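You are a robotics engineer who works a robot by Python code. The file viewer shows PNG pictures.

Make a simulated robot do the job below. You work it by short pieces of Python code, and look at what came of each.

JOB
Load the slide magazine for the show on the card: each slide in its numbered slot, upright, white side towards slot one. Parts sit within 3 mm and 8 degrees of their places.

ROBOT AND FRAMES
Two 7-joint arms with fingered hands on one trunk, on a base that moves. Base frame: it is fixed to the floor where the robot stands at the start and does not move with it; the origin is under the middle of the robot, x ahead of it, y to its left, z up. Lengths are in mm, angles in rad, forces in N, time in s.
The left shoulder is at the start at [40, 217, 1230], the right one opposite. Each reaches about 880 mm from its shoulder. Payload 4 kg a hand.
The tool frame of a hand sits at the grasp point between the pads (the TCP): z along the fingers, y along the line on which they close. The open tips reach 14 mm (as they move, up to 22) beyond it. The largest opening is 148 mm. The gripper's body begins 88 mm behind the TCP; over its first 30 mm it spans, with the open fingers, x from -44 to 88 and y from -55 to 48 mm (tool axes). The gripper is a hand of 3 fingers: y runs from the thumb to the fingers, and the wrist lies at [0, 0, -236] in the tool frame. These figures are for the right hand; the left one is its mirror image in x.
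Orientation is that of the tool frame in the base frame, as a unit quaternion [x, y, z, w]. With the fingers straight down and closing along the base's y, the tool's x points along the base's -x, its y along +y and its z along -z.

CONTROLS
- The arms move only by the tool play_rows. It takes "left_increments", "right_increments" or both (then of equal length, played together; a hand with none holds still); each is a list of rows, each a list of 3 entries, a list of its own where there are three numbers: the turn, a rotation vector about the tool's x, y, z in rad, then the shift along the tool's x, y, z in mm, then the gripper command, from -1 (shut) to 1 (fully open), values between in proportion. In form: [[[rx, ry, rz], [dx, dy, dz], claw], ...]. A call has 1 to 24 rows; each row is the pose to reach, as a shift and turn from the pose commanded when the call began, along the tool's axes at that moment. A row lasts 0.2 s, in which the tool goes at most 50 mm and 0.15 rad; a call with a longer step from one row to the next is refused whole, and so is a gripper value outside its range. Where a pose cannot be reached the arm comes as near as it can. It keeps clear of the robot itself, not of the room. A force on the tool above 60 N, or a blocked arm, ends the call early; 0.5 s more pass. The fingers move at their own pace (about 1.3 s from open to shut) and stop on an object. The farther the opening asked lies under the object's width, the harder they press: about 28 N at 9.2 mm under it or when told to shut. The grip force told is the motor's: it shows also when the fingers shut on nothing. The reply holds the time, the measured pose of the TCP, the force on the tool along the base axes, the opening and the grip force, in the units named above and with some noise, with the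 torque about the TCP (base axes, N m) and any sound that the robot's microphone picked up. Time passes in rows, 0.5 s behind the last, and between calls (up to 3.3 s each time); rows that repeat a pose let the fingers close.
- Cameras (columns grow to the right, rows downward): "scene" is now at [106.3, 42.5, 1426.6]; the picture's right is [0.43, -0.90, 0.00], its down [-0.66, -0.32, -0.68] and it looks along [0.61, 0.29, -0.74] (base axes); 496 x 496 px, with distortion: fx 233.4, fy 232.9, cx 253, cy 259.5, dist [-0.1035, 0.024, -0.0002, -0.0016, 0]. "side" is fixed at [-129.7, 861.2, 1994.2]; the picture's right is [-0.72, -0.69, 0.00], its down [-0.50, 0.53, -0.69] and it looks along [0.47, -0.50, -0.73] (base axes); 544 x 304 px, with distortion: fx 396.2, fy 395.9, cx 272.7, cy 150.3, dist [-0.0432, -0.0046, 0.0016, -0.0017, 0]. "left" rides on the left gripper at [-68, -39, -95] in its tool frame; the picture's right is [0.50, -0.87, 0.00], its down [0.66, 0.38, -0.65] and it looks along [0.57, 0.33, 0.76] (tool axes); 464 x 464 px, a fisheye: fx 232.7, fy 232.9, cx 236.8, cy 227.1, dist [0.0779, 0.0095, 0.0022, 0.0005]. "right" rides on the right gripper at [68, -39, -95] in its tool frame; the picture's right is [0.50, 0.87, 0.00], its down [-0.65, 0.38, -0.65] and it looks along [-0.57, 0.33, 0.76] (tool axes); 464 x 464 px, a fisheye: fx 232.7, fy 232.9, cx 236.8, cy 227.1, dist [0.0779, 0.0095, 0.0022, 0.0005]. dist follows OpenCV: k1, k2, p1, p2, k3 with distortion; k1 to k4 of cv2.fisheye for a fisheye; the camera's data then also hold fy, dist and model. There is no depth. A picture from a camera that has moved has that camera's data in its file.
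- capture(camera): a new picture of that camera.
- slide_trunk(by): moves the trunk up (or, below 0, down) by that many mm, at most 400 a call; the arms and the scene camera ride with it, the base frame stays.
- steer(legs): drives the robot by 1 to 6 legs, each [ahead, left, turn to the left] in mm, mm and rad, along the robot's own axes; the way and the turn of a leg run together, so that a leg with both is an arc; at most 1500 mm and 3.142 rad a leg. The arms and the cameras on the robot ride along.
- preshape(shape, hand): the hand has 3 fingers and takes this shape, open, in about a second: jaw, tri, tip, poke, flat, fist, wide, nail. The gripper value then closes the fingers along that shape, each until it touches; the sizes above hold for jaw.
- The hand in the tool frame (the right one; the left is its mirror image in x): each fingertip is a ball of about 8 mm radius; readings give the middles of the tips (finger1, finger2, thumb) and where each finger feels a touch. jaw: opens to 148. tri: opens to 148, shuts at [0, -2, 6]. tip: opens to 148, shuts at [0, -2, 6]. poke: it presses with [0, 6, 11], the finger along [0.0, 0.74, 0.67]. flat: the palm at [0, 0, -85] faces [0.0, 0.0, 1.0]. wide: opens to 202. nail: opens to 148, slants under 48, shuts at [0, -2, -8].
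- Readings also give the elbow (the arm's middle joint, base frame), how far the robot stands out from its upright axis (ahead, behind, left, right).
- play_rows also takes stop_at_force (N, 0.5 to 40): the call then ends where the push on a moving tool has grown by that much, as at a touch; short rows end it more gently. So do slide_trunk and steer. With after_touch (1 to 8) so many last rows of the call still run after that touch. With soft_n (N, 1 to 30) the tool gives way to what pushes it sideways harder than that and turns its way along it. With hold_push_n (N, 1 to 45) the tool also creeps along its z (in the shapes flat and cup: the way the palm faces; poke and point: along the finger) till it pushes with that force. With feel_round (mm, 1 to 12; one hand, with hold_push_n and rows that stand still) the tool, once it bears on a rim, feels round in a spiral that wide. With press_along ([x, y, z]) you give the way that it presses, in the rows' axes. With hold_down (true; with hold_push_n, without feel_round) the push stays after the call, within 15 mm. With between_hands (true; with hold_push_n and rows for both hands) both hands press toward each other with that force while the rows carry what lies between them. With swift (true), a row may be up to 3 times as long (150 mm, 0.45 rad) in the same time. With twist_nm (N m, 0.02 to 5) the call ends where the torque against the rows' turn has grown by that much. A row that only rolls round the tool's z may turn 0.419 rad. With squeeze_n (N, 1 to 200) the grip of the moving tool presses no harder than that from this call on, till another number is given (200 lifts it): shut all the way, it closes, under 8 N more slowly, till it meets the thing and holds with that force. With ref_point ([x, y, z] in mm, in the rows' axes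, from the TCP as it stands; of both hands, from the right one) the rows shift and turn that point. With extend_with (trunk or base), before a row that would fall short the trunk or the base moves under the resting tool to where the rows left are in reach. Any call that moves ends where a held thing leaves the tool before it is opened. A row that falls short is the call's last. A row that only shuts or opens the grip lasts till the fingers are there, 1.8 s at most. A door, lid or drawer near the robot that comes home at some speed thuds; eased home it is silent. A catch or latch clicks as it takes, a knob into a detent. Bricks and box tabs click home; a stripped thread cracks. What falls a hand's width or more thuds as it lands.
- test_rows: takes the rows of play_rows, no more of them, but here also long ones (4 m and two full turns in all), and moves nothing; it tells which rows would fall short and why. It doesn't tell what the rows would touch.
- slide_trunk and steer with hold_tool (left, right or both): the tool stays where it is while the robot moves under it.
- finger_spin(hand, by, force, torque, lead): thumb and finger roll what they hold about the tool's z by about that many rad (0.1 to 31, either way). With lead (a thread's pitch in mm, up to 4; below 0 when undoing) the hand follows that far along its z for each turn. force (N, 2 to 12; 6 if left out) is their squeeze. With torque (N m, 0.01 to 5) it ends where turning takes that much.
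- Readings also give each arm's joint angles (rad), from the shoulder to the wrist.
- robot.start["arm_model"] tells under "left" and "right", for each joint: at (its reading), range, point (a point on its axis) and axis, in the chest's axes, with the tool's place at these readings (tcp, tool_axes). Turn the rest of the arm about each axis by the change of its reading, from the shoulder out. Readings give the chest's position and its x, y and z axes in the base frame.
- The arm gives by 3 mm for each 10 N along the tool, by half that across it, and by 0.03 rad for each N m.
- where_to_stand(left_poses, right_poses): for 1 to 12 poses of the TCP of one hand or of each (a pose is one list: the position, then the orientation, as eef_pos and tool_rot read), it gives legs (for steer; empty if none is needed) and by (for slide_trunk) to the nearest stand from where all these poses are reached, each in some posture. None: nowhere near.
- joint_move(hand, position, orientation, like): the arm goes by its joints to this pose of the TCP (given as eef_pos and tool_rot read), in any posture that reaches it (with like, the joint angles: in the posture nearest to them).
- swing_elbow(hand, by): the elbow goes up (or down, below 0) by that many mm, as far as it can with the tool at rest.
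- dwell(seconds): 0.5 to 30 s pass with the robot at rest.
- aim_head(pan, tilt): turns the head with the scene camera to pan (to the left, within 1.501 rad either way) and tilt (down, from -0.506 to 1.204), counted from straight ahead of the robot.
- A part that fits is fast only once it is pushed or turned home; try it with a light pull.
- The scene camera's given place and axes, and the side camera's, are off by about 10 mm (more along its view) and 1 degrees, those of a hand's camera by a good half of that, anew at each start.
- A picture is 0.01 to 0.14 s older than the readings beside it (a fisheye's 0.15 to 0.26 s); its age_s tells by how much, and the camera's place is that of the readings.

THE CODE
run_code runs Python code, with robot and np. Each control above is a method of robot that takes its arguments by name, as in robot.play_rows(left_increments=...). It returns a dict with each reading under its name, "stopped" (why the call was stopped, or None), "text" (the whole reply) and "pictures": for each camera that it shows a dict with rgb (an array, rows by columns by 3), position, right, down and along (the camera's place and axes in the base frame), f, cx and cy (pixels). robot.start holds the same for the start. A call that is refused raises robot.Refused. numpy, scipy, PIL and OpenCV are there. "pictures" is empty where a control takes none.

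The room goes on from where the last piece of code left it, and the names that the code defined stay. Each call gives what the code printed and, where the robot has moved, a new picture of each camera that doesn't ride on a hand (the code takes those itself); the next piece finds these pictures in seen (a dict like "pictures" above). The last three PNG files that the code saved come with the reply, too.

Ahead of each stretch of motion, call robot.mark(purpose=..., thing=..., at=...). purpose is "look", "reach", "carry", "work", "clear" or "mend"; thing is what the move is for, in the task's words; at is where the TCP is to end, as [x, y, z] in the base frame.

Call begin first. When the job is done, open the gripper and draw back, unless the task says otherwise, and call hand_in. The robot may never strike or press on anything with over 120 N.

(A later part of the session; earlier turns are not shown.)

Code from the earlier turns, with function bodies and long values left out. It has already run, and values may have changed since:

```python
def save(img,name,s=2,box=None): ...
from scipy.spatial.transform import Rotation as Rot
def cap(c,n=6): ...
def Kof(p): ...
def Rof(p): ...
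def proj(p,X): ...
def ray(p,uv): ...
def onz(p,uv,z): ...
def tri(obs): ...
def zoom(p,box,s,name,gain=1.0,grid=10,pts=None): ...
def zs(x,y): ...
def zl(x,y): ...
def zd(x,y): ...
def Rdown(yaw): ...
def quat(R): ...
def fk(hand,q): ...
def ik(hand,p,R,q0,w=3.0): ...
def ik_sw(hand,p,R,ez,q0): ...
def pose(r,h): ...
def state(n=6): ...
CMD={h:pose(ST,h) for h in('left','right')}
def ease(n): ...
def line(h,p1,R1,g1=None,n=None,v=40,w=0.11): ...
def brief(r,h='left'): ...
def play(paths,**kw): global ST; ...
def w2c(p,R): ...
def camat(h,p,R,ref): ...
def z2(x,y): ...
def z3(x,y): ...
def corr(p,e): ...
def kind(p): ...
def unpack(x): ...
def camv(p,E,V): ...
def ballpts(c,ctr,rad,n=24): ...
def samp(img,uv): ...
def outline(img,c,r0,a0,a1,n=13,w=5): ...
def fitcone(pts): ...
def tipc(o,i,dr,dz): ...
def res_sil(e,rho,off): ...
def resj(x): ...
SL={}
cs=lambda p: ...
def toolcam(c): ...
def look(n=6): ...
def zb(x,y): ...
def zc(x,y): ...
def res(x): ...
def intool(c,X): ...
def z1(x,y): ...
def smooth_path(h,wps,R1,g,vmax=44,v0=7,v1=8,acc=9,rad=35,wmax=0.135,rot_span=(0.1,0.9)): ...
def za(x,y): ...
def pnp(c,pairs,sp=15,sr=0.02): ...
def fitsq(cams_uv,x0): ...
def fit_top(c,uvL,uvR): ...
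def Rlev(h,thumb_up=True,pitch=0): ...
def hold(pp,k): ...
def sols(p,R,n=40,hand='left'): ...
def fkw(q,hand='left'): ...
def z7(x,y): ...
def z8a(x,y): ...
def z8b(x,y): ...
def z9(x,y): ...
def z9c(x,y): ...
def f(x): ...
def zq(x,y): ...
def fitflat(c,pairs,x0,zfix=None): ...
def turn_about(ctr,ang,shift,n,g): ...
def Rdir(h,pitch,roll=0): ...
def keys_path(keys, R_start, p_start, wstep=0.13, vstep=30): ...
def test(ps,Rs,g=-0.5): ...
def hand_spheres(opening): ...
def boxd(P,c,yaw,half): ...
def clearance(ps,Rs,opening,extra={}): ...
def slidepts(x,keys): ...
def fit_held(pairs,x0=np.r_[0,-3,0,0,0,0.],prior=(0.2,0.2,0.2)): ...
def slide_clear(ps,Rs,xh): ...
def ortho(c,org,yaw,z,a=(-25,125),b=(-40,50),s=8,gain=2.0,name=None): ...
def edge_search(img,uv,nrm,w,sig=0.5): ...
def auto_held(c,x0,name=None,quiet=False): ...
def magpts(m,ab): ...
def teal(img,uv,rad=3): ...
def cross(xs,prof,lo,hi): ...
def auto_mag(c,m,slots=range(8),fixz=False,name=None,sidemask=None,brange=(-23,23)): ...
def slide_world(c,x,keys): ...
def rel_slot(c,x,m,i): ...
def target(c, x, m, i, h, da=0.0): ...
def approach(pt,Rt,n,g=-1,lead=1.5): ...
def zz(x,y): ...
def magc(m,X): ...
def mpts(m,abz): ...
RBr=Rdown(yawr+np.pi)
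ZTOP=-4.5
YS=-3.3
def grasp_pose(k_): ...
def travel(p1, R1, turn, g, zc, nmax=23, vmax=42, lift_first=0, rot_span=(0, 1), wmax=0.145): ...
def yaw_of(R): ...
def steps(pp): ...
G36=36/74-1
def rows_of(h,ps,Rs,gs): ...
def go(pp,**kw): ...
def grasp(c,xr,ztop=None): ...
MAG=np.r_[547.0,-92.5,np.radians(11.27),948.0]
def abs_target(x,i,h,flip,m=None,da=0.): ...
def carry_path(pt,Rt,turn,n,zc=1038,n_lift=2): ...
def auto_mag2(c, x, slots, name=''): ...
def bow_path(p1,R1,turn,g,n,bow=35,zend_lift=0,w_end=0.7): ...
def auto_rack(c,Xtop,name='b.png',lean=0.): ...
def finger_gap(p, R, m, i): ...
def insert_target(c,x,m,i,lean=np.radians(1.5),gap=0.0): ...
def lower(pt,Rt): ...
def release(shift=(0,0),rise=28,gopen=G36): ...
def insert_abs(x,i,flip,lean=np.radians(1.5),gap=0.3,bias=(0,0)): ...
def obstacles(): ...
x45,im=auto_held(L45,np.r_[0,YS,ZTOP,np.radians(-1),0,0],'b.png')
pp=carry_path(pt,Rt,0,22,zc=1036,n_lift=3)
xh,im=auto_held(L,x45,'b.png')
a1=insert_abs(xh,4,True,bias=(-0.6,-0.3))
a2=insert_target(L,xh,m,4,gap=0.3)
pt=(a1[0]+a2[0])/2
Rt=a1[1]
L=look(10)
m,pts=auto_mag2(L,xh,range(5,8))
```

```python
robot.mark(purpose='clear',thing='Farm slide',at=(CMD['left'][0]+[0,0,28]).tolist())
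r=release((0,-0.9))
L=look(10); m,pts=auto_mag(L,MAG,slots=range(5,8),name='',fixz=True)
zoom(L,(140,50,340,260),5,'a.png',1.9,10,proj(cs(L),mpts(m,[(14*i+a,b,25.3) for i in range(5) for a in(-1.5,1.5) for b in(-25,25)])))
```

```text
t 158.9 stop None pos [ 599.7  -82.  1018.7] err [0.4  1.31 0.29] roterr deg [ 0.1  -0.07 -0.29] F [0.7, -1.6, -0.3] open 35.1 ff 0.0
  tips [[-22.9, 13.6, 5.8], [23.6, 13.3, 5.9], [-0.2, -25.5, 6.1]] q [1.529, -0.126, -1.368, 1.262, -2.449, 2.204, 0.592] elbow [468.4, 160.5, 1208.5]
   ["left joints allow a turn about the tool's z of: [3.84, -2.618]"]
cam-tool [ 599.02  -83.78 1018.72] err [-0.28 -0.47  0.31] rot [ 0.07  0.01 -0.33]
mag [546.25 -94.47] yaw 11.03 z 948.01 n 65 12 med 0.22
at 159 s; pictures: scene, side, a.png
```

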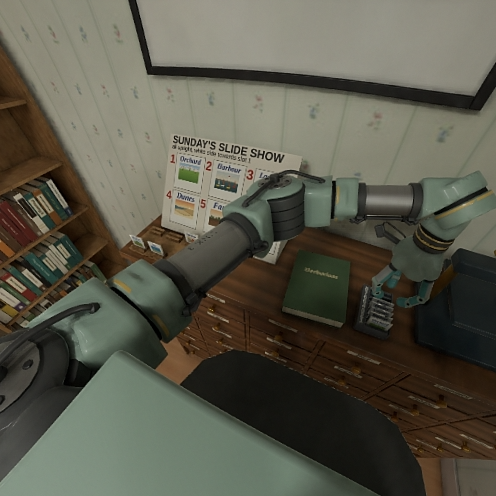

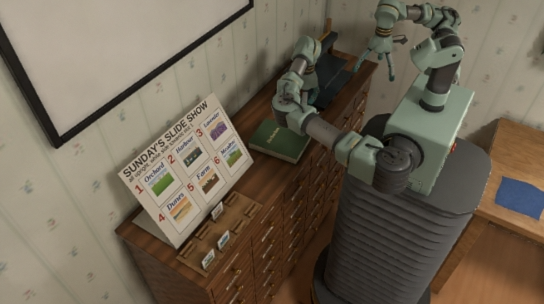

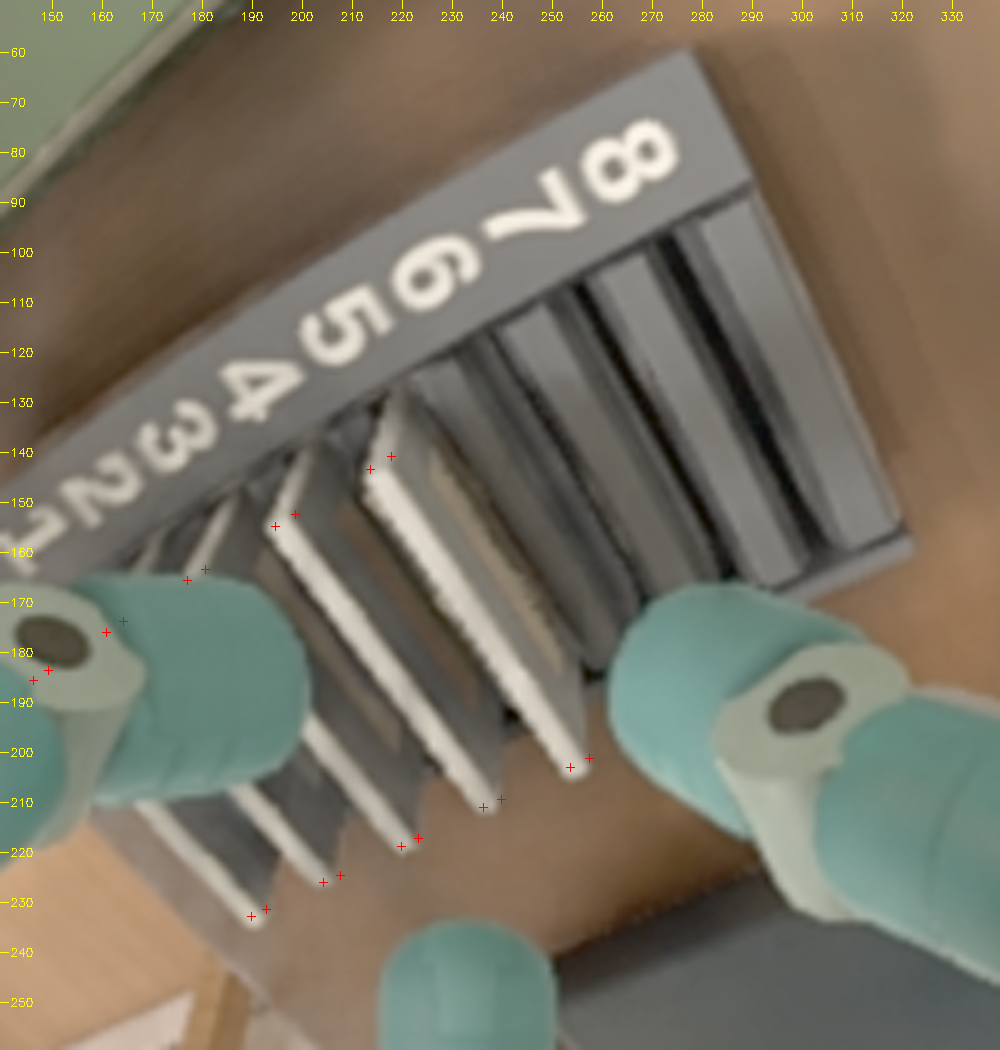

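```python
pg=grasp_pose('F1'); print(pg, SL['F1'])
pp=bow_path(pg+[0,0,42],RBr,0,G36,22,bow=10,zend_lift=4)
print(steps(pp), clearance(pp[0],pp[1],36))
print(np.round(np.array(pp[0]),0))
print(robot.test_rows(left_increments=rows_of('left',*hold(pp,2)))['text'].split('\n')[0])
```

```text
[386.4  585.52 968.95] [389.63 586.21 973.45]
(22, np.float64(37.1), np.float64(0.001)) {'B3': (44, 14), 'F1': (23, 20), 'F2': (24, 19)}
[[ 595.  -73. 1019.]
 [ 588.  -54. 1019.]
 [ 578.  -26. 1019.]
 [ 565.    9. 1019.]
 [ 552.   44. 1019.]
 [ 540.   79. 1020.]
 [ 528.  114. 1020.]
 [ 516.  149. 1019.]
 [ 504.  184. 1019.]
 [ 493.  219. 1019.]
 [ 482.  254. 1019.]
 [ 471.  289. 1018.]
 [ 460.  324. 1018.]
 [ 449.  359. 1017.]
 [ 439.  395. 1016.]
 [ 428.  430. 1016.]
 [ 419.  466. 1015.]
 [ 409.  501. 1014.]
 [ 399.  535. 1013.]
 [ 393.  561. 1012.]
 [ 388.  578. 1011.]
 [ 386.  586. 1011.]]
every row is in reach
at 159 s; pictures: scene, side
```

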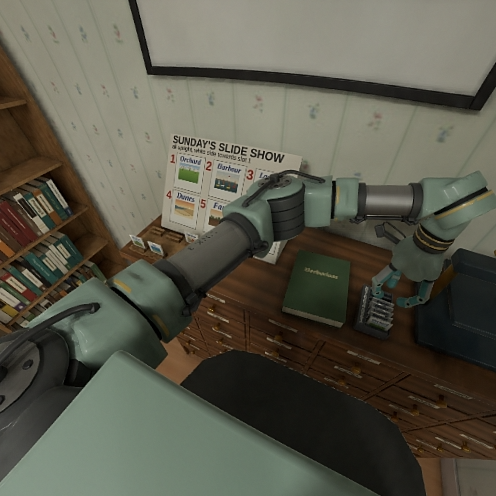

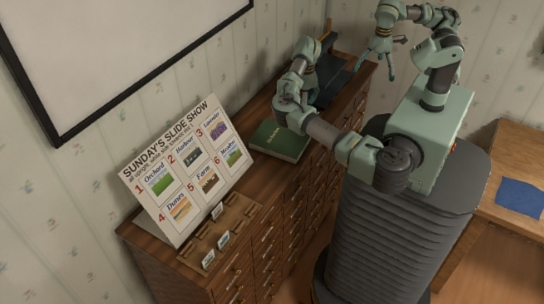

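```python
robot.mark(purpose='reach',thing='Meadow slide',at=pg.tolist())
r=go(hold(pp,2))
L=look(8); xr=auto_rack(L,SL['F1']); print(xr)
zoom(L,(130,60,350,280),4,'a.png',1.5,10)
```

```text
t 164.6 stop None pos [ 383.4  586.8 1011.8] err [-3.    1.28  0.85] roterr deg [ 0.09 -0.07  0.14] F [0.2, 0.1, 0.5] open 35.1 ff 0.0
  tips [[-22.9, 13.6, 5.8], [23.6, 13.3, 5.9], [0.1, -25.7, 5.7]] q [1.51, 1.456, -1.388, 1.571, -2.288, 2.084, -0.565] elbow [111.1, 536.4, 1215.9]
   ['left_mean force: [-0.19, -0.08, -0.08]', "left joints allow a turn about the tool's z of: [2.443, -3.665]"]
cam-tool [ 385.24  585.54 1011.  ] err [-1.16  0.01  0.05] rot [ 0.14 -0.06  0.15]
rack slide: top in tool [ 2.32 -4.97 37.49] vs expected [ 1.98 -0.6  -0.06] turn [0.6  0.14 0.54] n 41 / 41 med 0.1
[ 2.32 -4.97 37.49  0.01  0.    0.01]
at 165 s; pictures: scene, side, b.png, a.png
```

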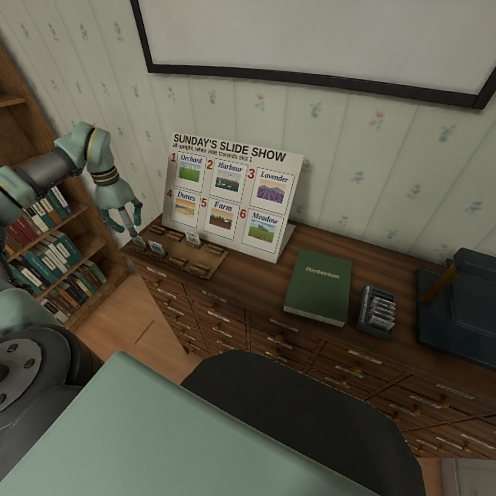

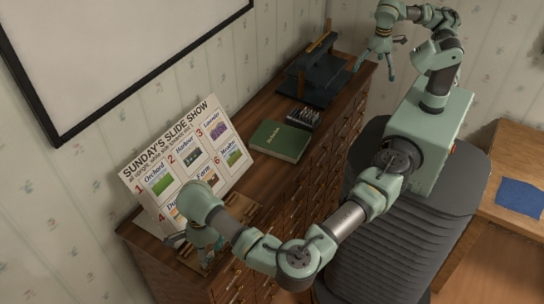

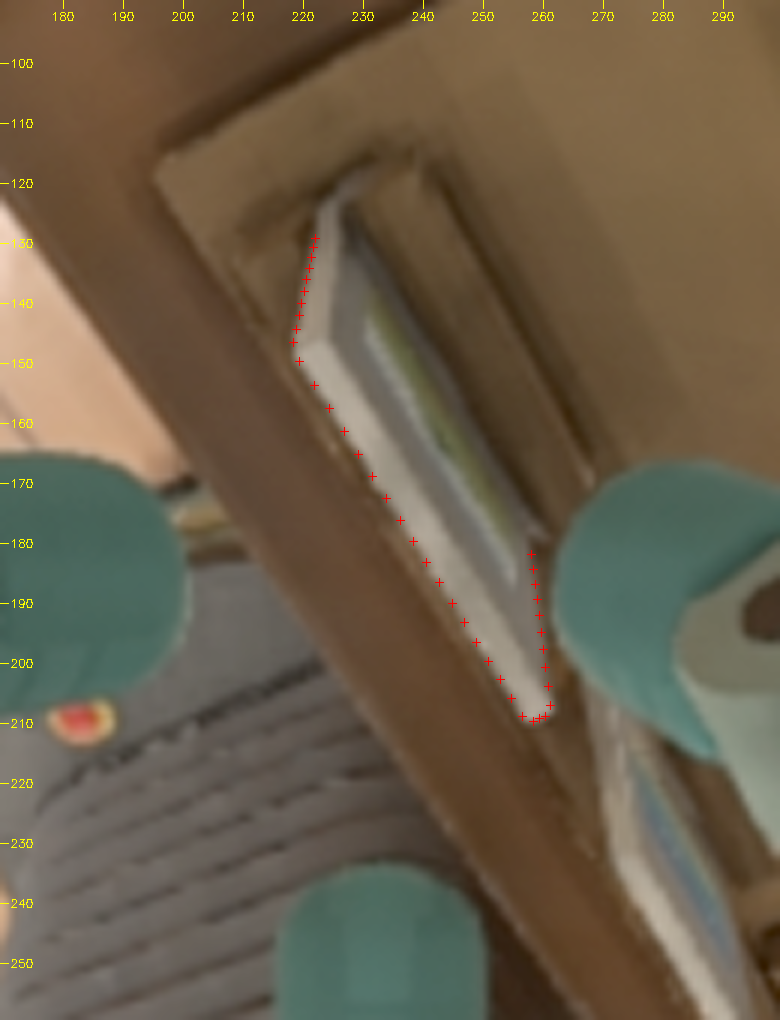

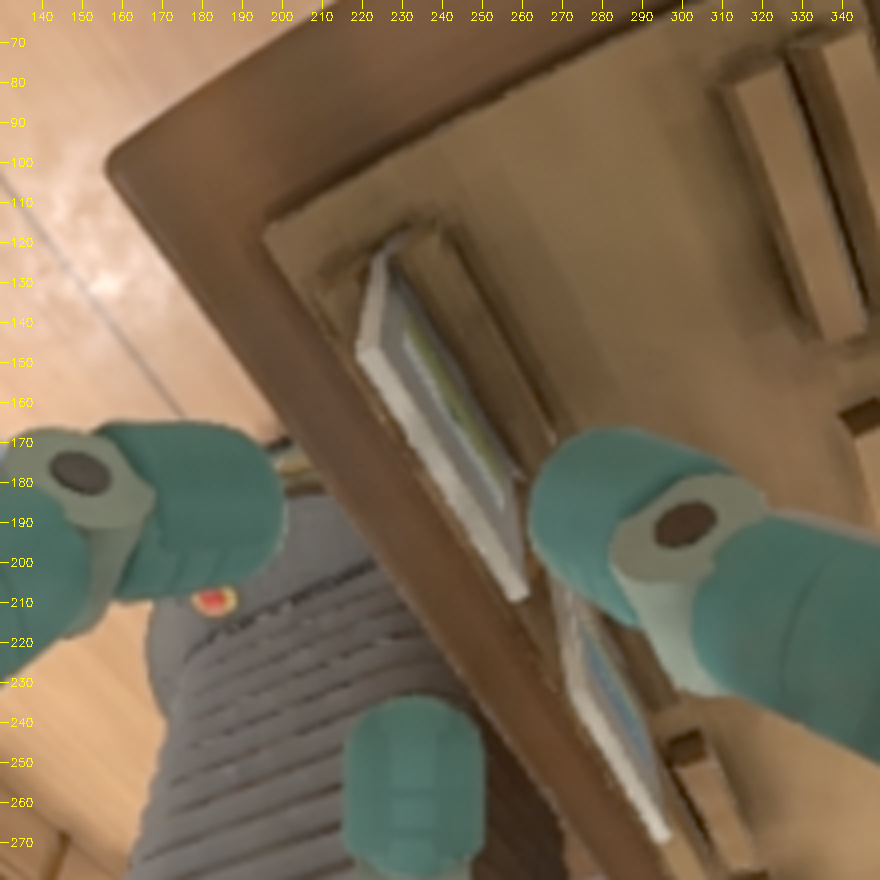

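```python
xr2=xr.copy(); xr2[0]-=1.0
r=grasp(L,xr2,ztop=-4.7)
L=look(6); x46,im=auto_held(L,np.r_[0,YS,ZTOP,np.radians(-1),0,0],'b.png'); print(x46)
```

```text
t 167.5 stop None pos [387.3 584.8 968.2] err [-1.06  0.12 -0.55] roterr deg [ 0.09 -0.07  0.2 ] F [0.0, 0.6, -0.3] open 2.1 ff 4.6
  tips [[-7.0, 5.0, 6.2], [6.9, 4.2, 6.2], [-0.3, -9.6, 6.1]] q [1.4, 1.454, -1.401, 1.574, -2.204, 1.904, -0.473] elbow [109.5, 533.8, 1207.4]
   ['left_mean force: [0.09, -0.1, 0.02]', 'left_touch: [[-4.3, 0.9, 6.6], [4.8, 1.7, 6.2], [0.2, -3.8, 6.3]]', "left joints allow a turn about the tool's z of: [2.443, -3.491]"]
cam-tool [387.03 583.79 968.69] err [-1.33 -0.9  -0.07] rot [ 0.09 -0.01  0.13]
held: top [-0.52 -2.47 -6.33] turn [-0.38 -0.87 -0.12] bottom mid [-1.28 -2.14 43.66] rms px 0.1 n 50 / 52
[-0.52 -2.47 -6.33 -0.01 -0.02 -0.  ]
at 167 s; pictures: scene, side, b.png
```

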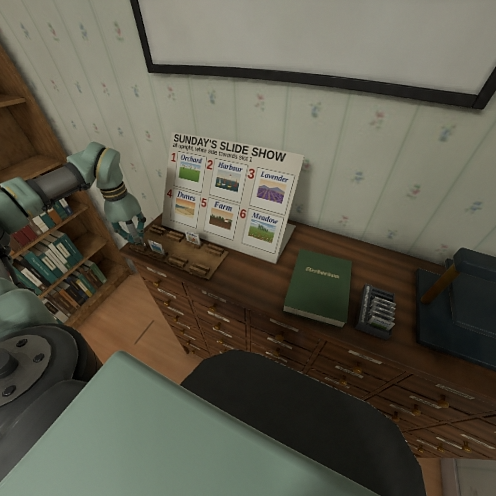

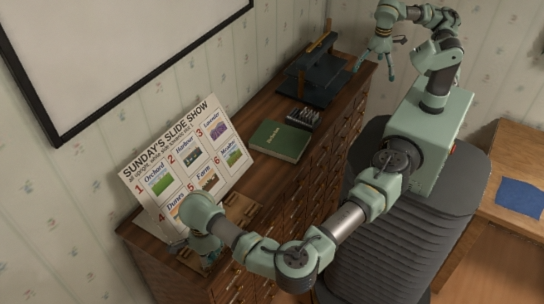

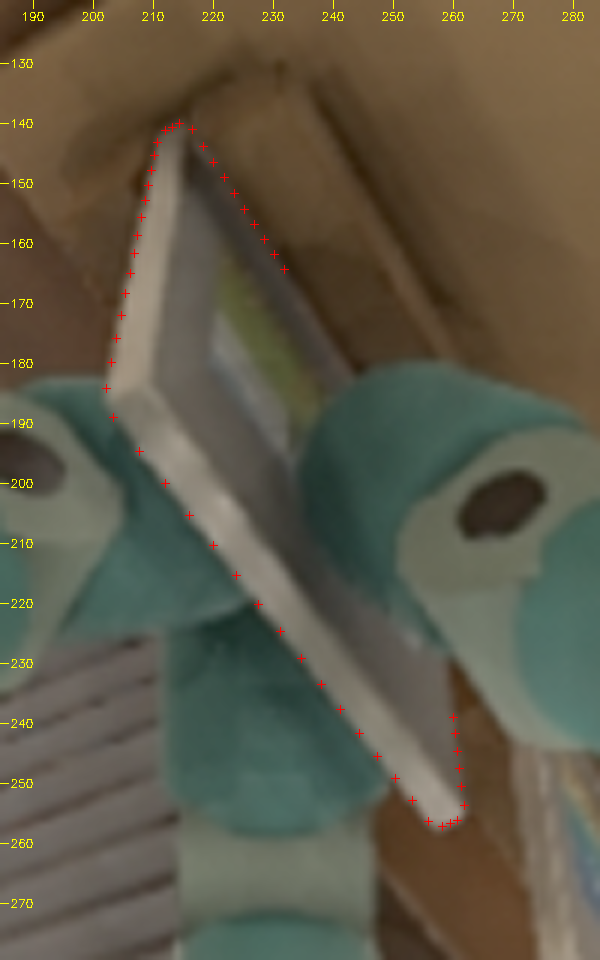

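```python
RACK=['B3','F2']
pt,Rt=abs_target(x46,5,42,True); print(pt)
for n in (23,24):
    pp=carry_path(pt,Rt,0,n,zc=1038,n_lift=3)
    print(n,steps(pp)); print(clearance(pp[0],pp[1],3), slide_clear(pp[0],pp[1],x46))
print(np.round(np.array(pp[0]),0))
print(SL)
```

```text
[ 613.38  -79.89 1033.66]
23 (23, np.float64(43.8), np.float64(0.001))
{'cabinet': (38, 0), 'F2': (22, 0)} {'cabinet': (12, 0), 'book': (39, 18), 'F2': (19, 4)}
24 (24, np.float64(40.2), np.float64(0.001))
{'cabinet': (38, 0), 'F2': (22, 0)} {'cabinet': (12, 0), 'book': (39, 19), 'F2': (19, 4)}
[[ 388.  585.  974.]
 [ 388.  585.  985.]
 [ 388.  585. 1002.]
 [ 389.  582. 1024.]
 [ 397.  558. 1037.]
 [ 409.  525. 1038.]
 [ 422.  487. 1037.]
 [ 435.  448. 1037.]
 [ 447.  410. 1037.]
 [ 460.  372. 1037.]
 [ 473.  334. 1036.]
 [ 486.  296. 1036.]
 [ 499.  258. 1036.]
 [ 512.  220. 1036.]
 [ 525.  182. 1035.]
 [ 538.  143. 1035.]
 [ 551.  105. 1035.]
 [ 564.   67. 1035.]
 [ 577.   29. 1034.]
 [ 589.   -8. 1034.]
 [ 599.  -37. 1034.]
 [ 606.  -59. 1034.]
 [ 611.  -73. 1034.]
 [ 613.  -80. 1034.]]
{'B1': array([467.64, 602.59, 973.34]), 'B2': array([483.02, 530.18, 973.48]), 'B3': array([498.08, 457.6 , 973.36]), 'B4': array([518.8, 386.1, 973.2]), 'F1': array([389.63, 586.21, 973.45]), 'F2': array([404.85, 514.1 , 973.42]), 'F3': array([419.54, 441.52, 973.4 ]), 'F4': array([434.61, 368.82, 973.42])}
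at 167 s; pictures: none, as the robot has not moved
```

```python
robot.mark(purpose='carry',thing='Meadow slide to slot 6',at=abs_target(x46,5,-2,True)[0].tolist())
p0,R0=CMD['left']
r=go(([p0+[0,0,z] for z in (4,14,30,46,58,64)],[R0]*6,[-1]*6))
assert r['stopped'] is None
pp=bow_path(pt,Rt,0,-1,24,bow=12,zend_lift=4)
c1,c2=clearance(pp[0],pp[1],3), slide_clear(pp[0],pp[1],x46); print(steps(pp),c1,c2)
assert min([v[0] for v in list(c1.values())+list(c2.values())]+[99])>=10
r=go(pp)
L=look(8); xh,im=auto_held(L,x46,'b.png'); print(xh)
m,pts=auto_mag2(L,xh,range(6,8)); print(rel_slot(L,xh,m,5))
zoom(L,(120,30,380,290),4,'a.png',1.6,10,proj(cs(L),mpts(m,[(14*i+a,b,25.3) for i in range(5) for a in(-1.5,1.5) for b in(-25,25)])))
```

```text
t 169.1 stop None pos [ 388.8  585.1 1032.8] err [0.44 0.42 0.05] roterr deg [ 0.1  -0.23  0.2 ] F [0.2, -0.1, 0.3] open 1.4 ff 3.9
  tips [[-7.0, 5.0, 6.2], [6.5, 5.0, 5.5], [-0.3, -9.6, 6.1]] q [1.546, 1.44, -1.361, 1.557, -2.344, 2.183, -0.628] elbow [115.5, 537.0, 1219.8]
   ['left_touch: [[-4.2, 2.3, 6.6], [4.4, 1.8, 6.3], [0.3, -3.8, 5.5]]', "left joints allow a turn about the tool's z of: [2.443, -3.665]"]
(24, np.float64(33.6), np.float64(0.001)) {'F2': (43, 1)} {'book': (40, 20), 'F2': (16, 1)}
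t 175.1 stop None pos [ 612.4  -79.2 1034.7] err [-0.98  0.69  1.04] roterr deg [-0.07  0.05 -0.03] F [-0.1, 0.4, -0.7] open 1.6 ff 4.2
  tips [[-6.4, 5.3, 6.0], [7.0, 4.9, 5.4], [-0.3, -9.6, 6.1]] q [1.559, -0.117, -1.354, 1.23, -2.426, 2.182, 0.585] elbow [469.1, 164.7, 1217.4]
   ['left_touch: [[-3.0, 0.8, 6.3], [4.1, 2.7, 5.6], [0.2, -3.2, 6.0]]', "left joints allow a turn about the tool's z of: [3.665, -2.618]"]
cam-tool [ 612.85  -79.83 1035.42] err [-0.53  0.06  1.75] rot [-0.11 -0.02 -0.07]
held: top [-0.66 -3.26 -6.53] turn [-2.01 -1.33  0.52] bottom mid [-1.82 -1.51 43.43] rms px 0.1 n 52 / 52
[-0.66 -3.26 -6.53 -0.04 -0.02  0.01]
mag [545.92 -92.36] yaw 11.22 z 949.05 n 48 20 med 0.1
[[  0.19  25.33  43.07]
 [ -0.4  -24.67  42.78]
 [  1.31   0.02  92.9 ]]
at 175 s; pictures: scene, side, b.png, a.png
```

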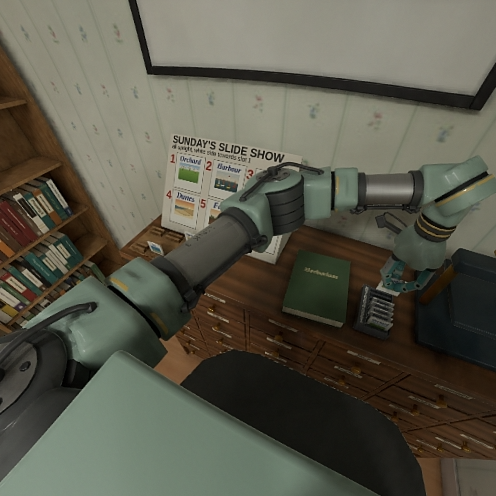

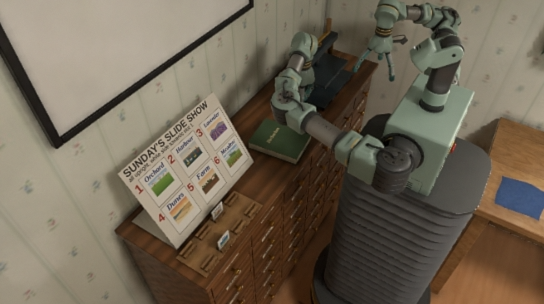

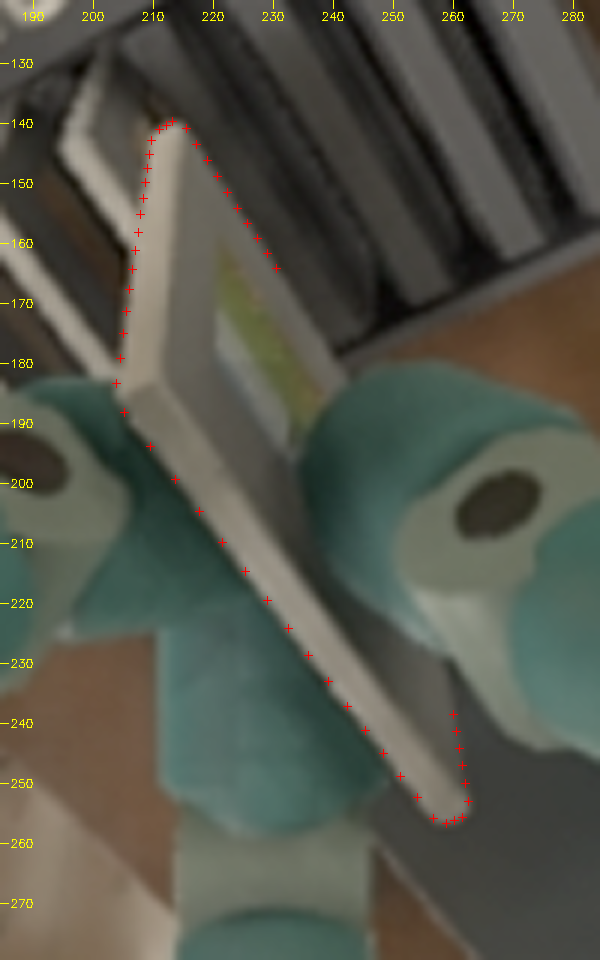

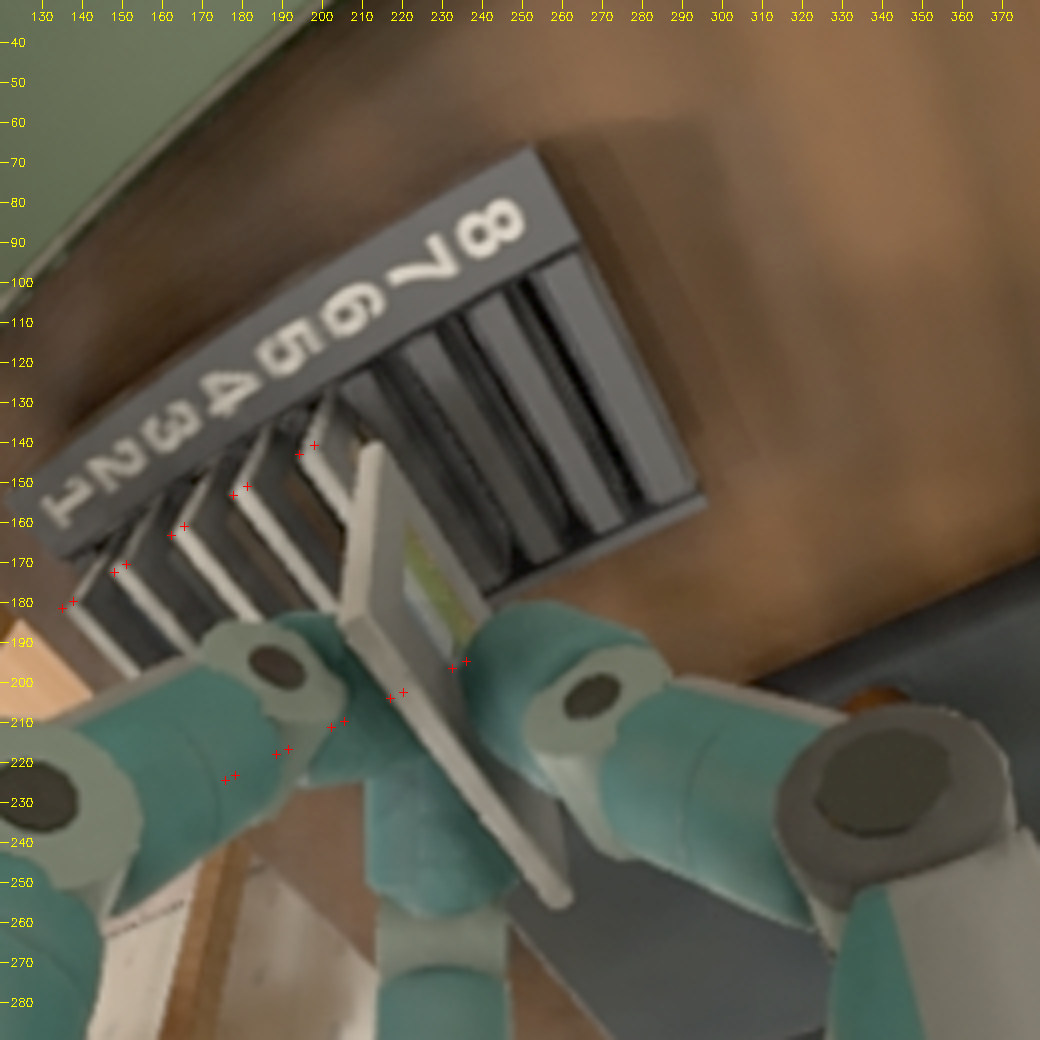

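```python
for ln in (1.5,3,4.5,6):
    print('lean',ln); a1=insert_abs(xh,5,True,lean=np.radians(ln),gap=0.1,bias=(-0.6,-1.2)); print(a1[0])
a2=insert_target(L,xh,m,5,gap=0.1); print(a2[0])
```

```text
lean 1.5
depth in mouth 1.4
[613.8  -81.26 990.05]
lean 3
depth in mouth 2.1
[614.92 -81.04 989.38]
lean 4.5
depth in mouth 2.8
[616.04 -80.82 988.69]
lean 6
depth in mouth 3.7
[617.15 -80.6  987.76]
depth in mouth 1.7
[613.62 -79.94 989.04]
at 175 s; pictures: none, as the robot has not moved
```

```python
pt,Rt=insert_abs(xh,5,True,lean=np.radians(3),gap=0.1,bias=(-0.5,-1.0))
r=lower(pt,Rt)
L=look(10); m,pts=auto_mag2(L,xh,range(6,8)); print(rel_slot(L,xh,m,5))
zoom(L,(150,70,320,270),5,'a.png',1.8,10,proj(cs(L),slide_world(L,xh,[(a,b,c) for a in(-1,1) for b in(-1,1) for c in(0,1)])))
```

```text
depth in mouth 2.1
t 176.8 stop None pos [614.7 -79.1 989.4] err [-0.28  1.73  0.02] roterr deg [-0.07  0.11 -0.13] F [-0.7, -0.7, 0.6] open 1.6 ff 4.0
  tips [[-6.4, 5.3, 6.0], [7.0, 4.9, 5.4], [-0.3, -9.6, 6.1]] q [1.47, -0.117, -1.379, 1.213, -2.436, 2.107, 0.613] elbow [466.8, 166.2, 1190.4]
   ['left_mean force: [-0.28, -0.23, -0.63]', 'left_touch: [[-2.9, 1.9, 6.0], [4.4, 1.9, 5.9], [0.3, -4.0, 6.1]]', "left joints allow a turn about the tool's z of: [3.84, -2.618]"]
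cam-tool [614.63 -81.61 988.17] err [-0.34 -0.79 -1.21] rot [-0.04  0.11 -0.16]
mag [547.05 -95.2 ] yaw 11.71 z 947.09 n 40 19 med 0.16
[[ -0.12  25.39  -2.41]
 [ -0.65 -24.6   -2.39]
 [  2.33   0.39  47.52]]
at 177 s; pictures: scene, side, a.png
```

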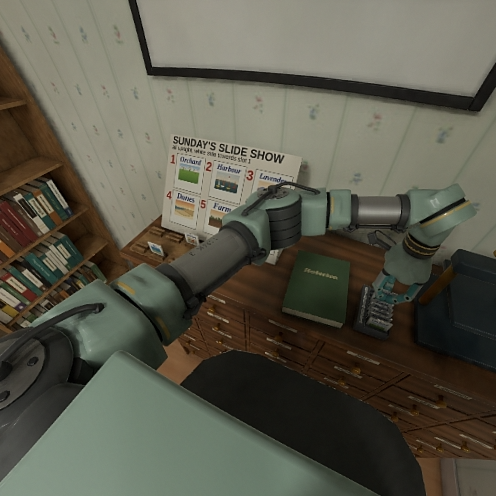

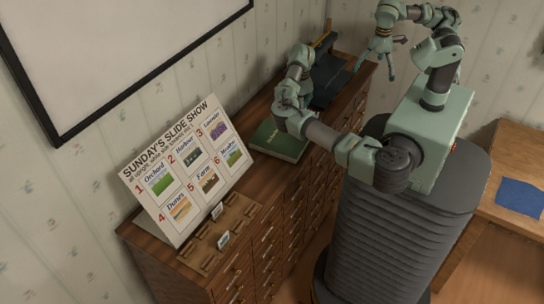

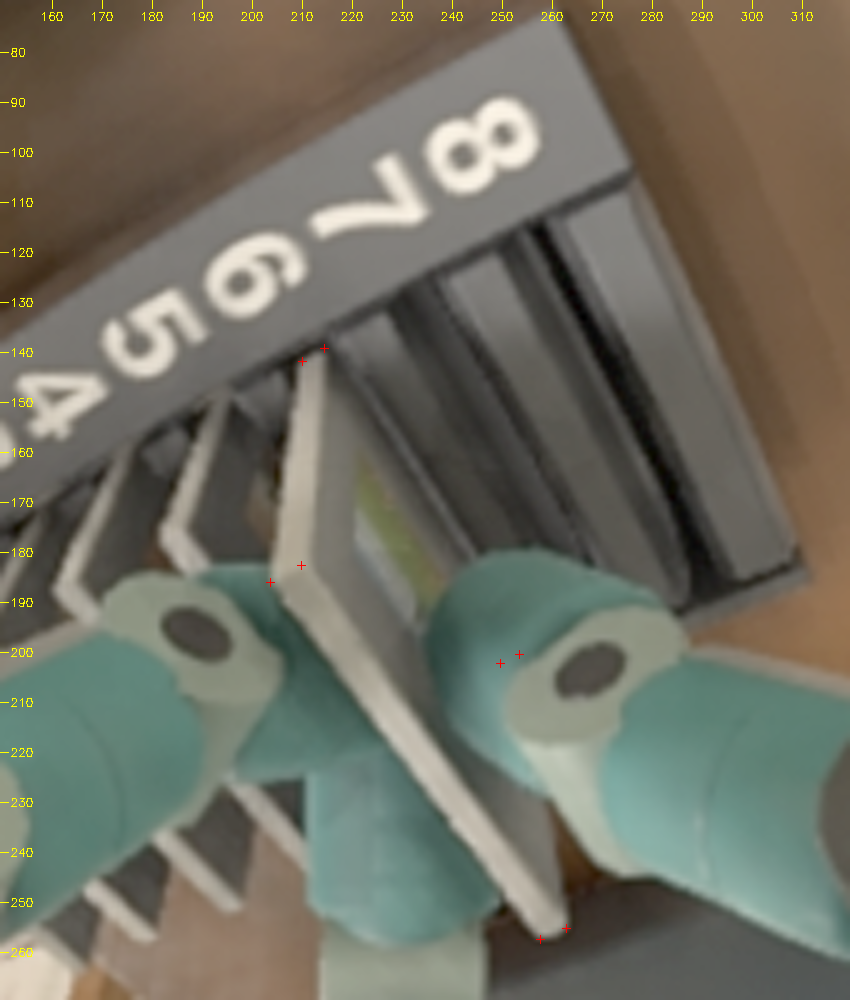

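```python
robot.mark(purpose='clear',thing='Meadow slide',at=(CMD['left'][0]+[0,0,28]).tolist())
r=release((0,0))
L=look(10); m,pts=auto_mag(L,MAG,slots=range(6,8),name='',fixz=True)
zoom(L,(130,50,330,260),5,'a.png',1.9,10,proj(cs(L),mpts(m,[(14*i+a,b,25.3) for i in range(6) for a in(-1.5,1.5) for b in(-25,25)])))
```

```text
t 179.0 stop None pos [ 614.5  -79.9 1015.9] err [-0.48  0.93 -1.48] roterr deg [-0.07  0.11 -0.13] F [0.0, -0.2, -0.6] open 35.7 ff 0.1
  tips [[-22.1, 12.6, 6.3], [22.5, 13.4, 6.3], [-0.4, -25.9, 5.6]] q [1.527, -0.119, -1.37, 1.208, -2.405, 2.142, 0.597] elbow [469.6, 163.5, 1210.8]
   ["left joints allow a turn about the tool's z of: [3.665, -2.618]"]
cam-tool [ 612.81  -81.39 1016.25] err [-2.17 -0.56 -1.13] rot [-0.02  0.14 -0.13]
mag [544.92 -95.16] yaw 11.8 z 948.0 n 44 15 med 0.19
at 179 s; pictures: scene, side, a.png
```

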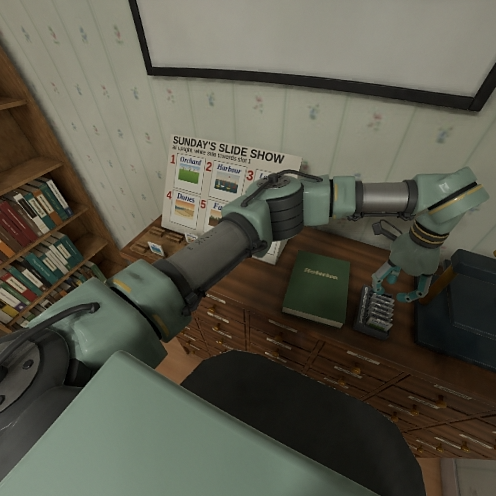

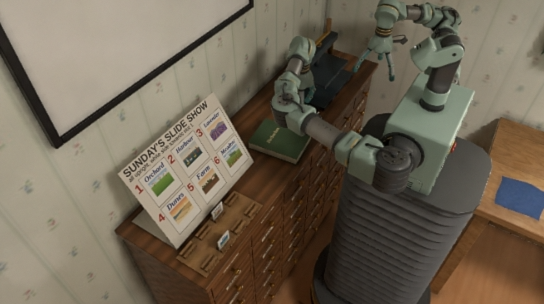

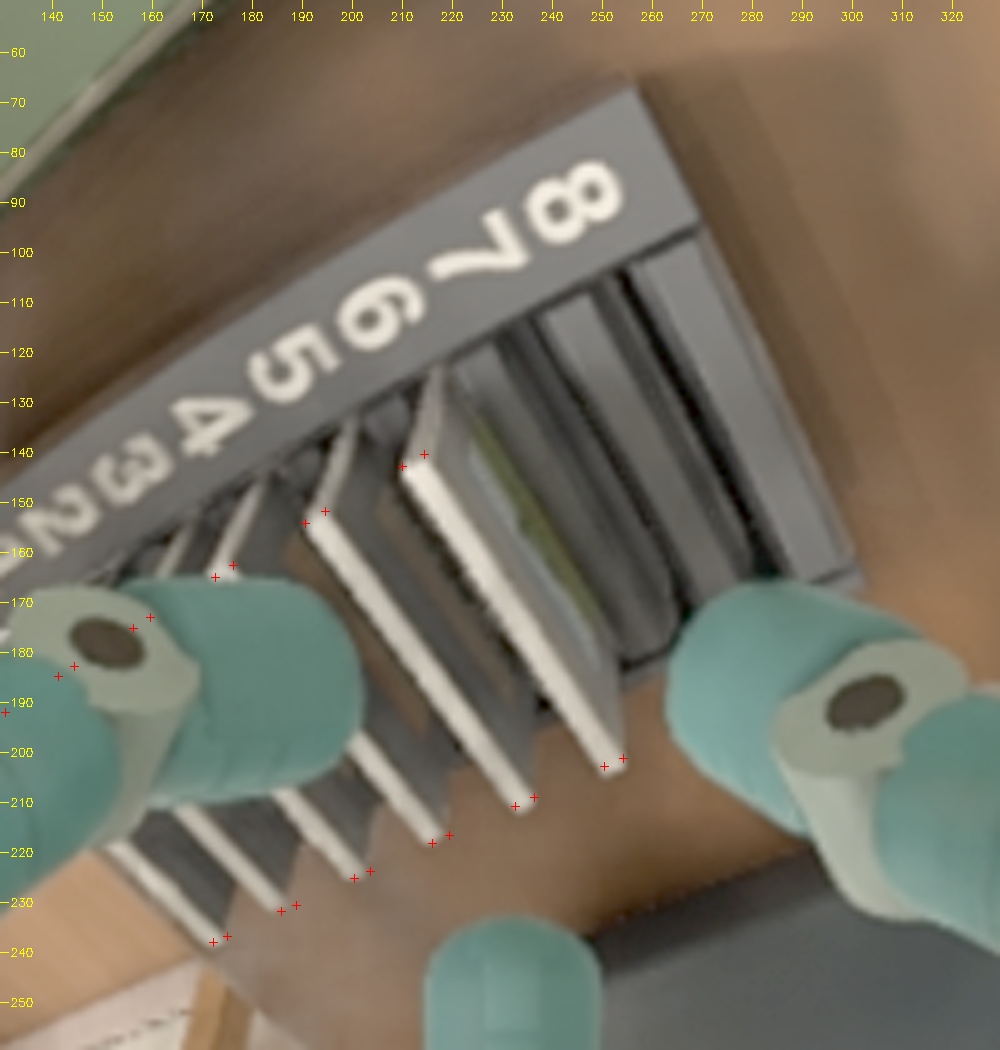

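```python
p0,R0=CMD['left']; pe=np.array([430.,90,1110]); n=11; k_=np.arange(n)
v=np.minimum(np.minimum(0.35+0.3*k_,0.25+0.3*(n-1-k_)),1); s_=np.cumsum(v)/v.sum()
b=p0+np.array([-25,22,85])
ps=[(1-t)**2*p0+2*t*(1-t)*b+t*t*pe for t in s_]
rv=Rot.from_matrix(RBr@R0.T).as_rotvec(); Rs=[Rot.from_rotvec(rv*t).as_matrix()@R0 for t in s_]
gs=[G36+(1-G36)*np.clip((k-1)/7,0,1) for k in k_]
pp=(ps,Rs,gs); print(steps(pp)); print(np.round(np.array(ps)), np.round(gs,2))
print(clearance(ps[:3],Rs[:3],52), clearance(ps[2:],Rs[2:],148))
print(robot.test_rows(left_increments=rows_of('left',*pp))['text'].split('\n')[0])
```

```text
(11, np.float64(40.5), np.float64(0.003))
[[ 613.  -79. 1024.]
 [ 607.  -74. 1036.]
 [ 597.  -64. 1052.]
 [ 582.  -51. 1067.]
 [ 564.  -34. 1079.]
 [ 541.  -13. 1090.]
 [ 516.   10. 1098.]
 [ 486.   38. 1104.]
 [ 459.   63. 1108.]
 [ 439.   81. 1109.]
 [ 430.   90. 1110.]] [-0.51 -0.51 -0.3  -0.08  0.14  0.35  0.57  0.78  1.    1.    1.  ]
{} {}
every row is in reach
at 179 s; pictures: scene, side
```

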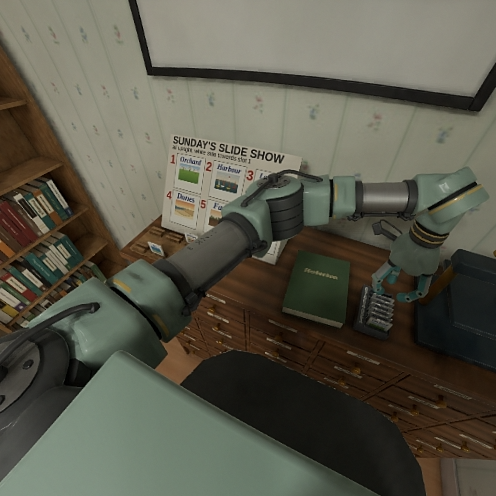

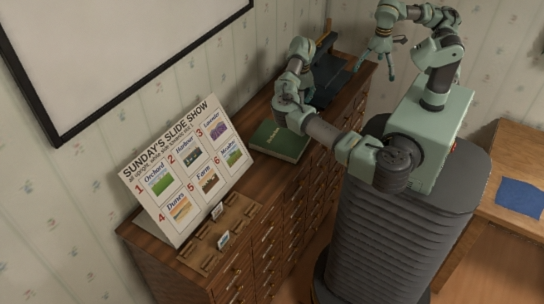

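```python
print(list(obstacles().keys()))
robot.mark(purpose='clear',thing='slide magazine',at=pe.tolist())
r=go(pp)
L=look(10); S=cap('scene',10)
u=proj(cs(L),mpts(MAG,[(35,0,10)]))[0]; print(u)
zoom(L,(int(u[0])-55,int(u[1])-55,int(u[0])+55,int(u[1])+55),8,'a.png',1.8,10)
zoom(S,(335,265,425,350),10,'b.png',1.8,10)
zoom(S,(120,125,320,290),5,'c.png',1.3,20)
```

```text
['cabinet', 'book', 'B3', 'F2', 'press beam', 'press platen', 'press handle']
t 181.7 stop None pos [ 429.5   89.3 1110.6] err [-0.5 -0.7  0.6] roterr deg [-0.11  0.23 -0.18] F [0.7, -0.2, 0.2] open 147.5 ff 0.1
  tips [[-71.6, 41.6, 5.8], [70.6, 41.3, 6.4], [-0.1, -81.9, 6.6]] q [1.621, 0.414, -1.138, 2.189, -2.206, 2.45, 0.916] elbow [417.9, 350.3, 1245.7]
   ["left joints allow a turn about the tool's z of: [4.014, -2.269]"]
cam-tool [ 428.25   89.58 1110.07] err [-1.75 -0.42  0.07] rot [-0.06  0.22 -0.26]
[373.54 218.14]
at 182 s; pictures: scene, side, a.png, b.png, c.png
```

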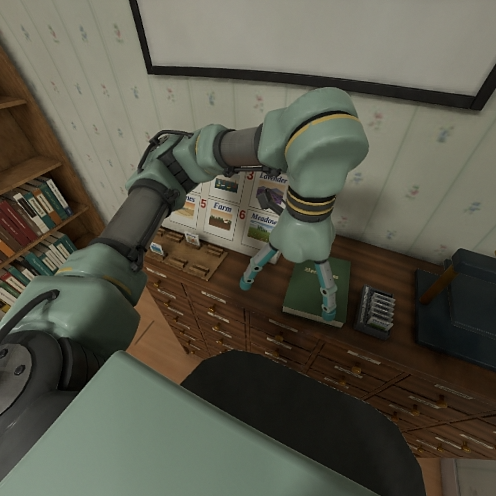

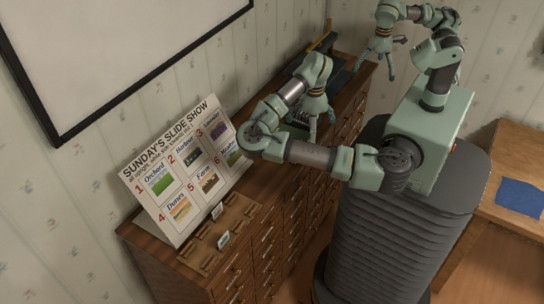

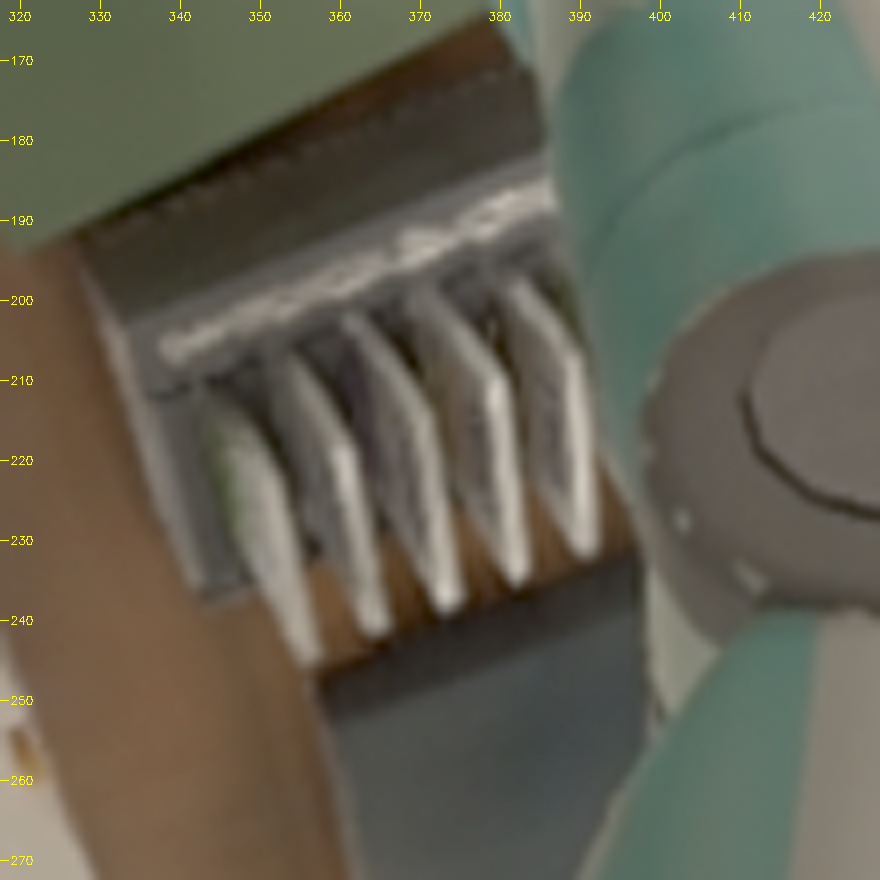

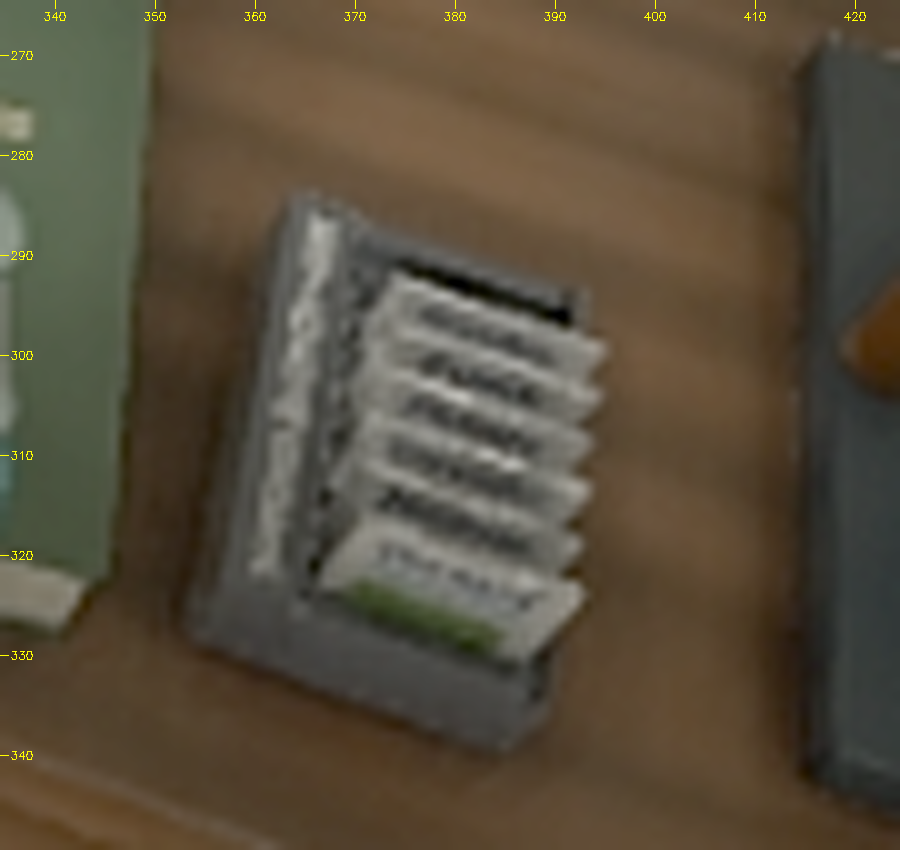

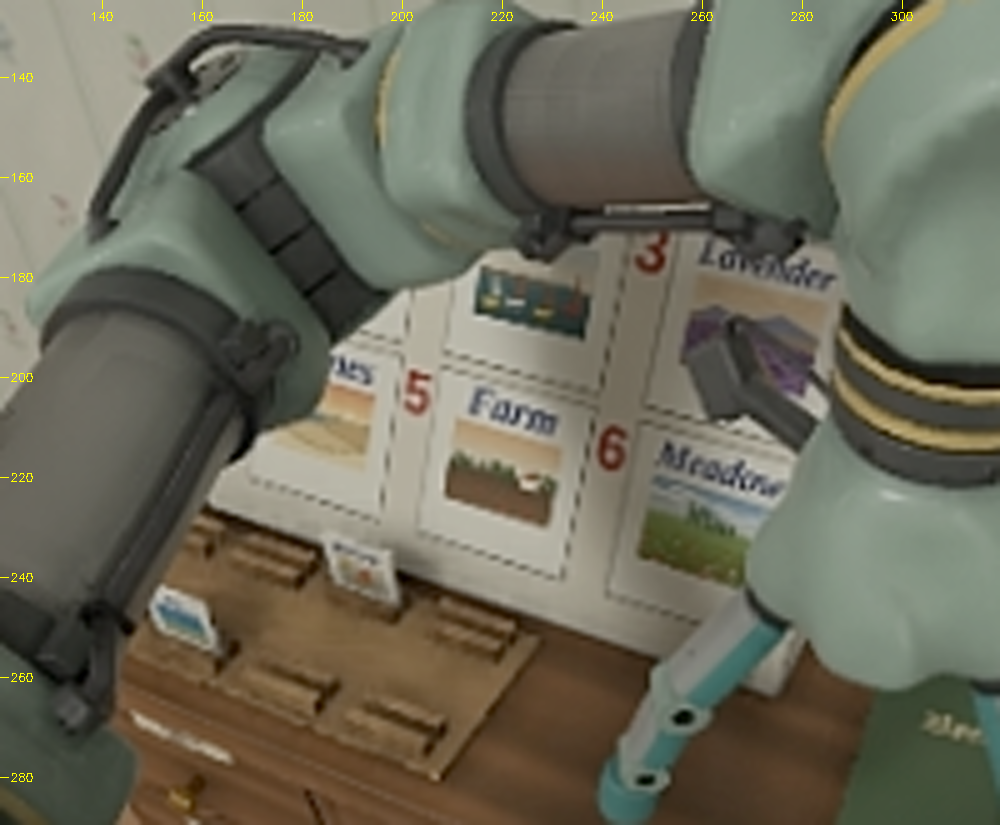

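Request:
hand_in()

```text
Handed in.
```

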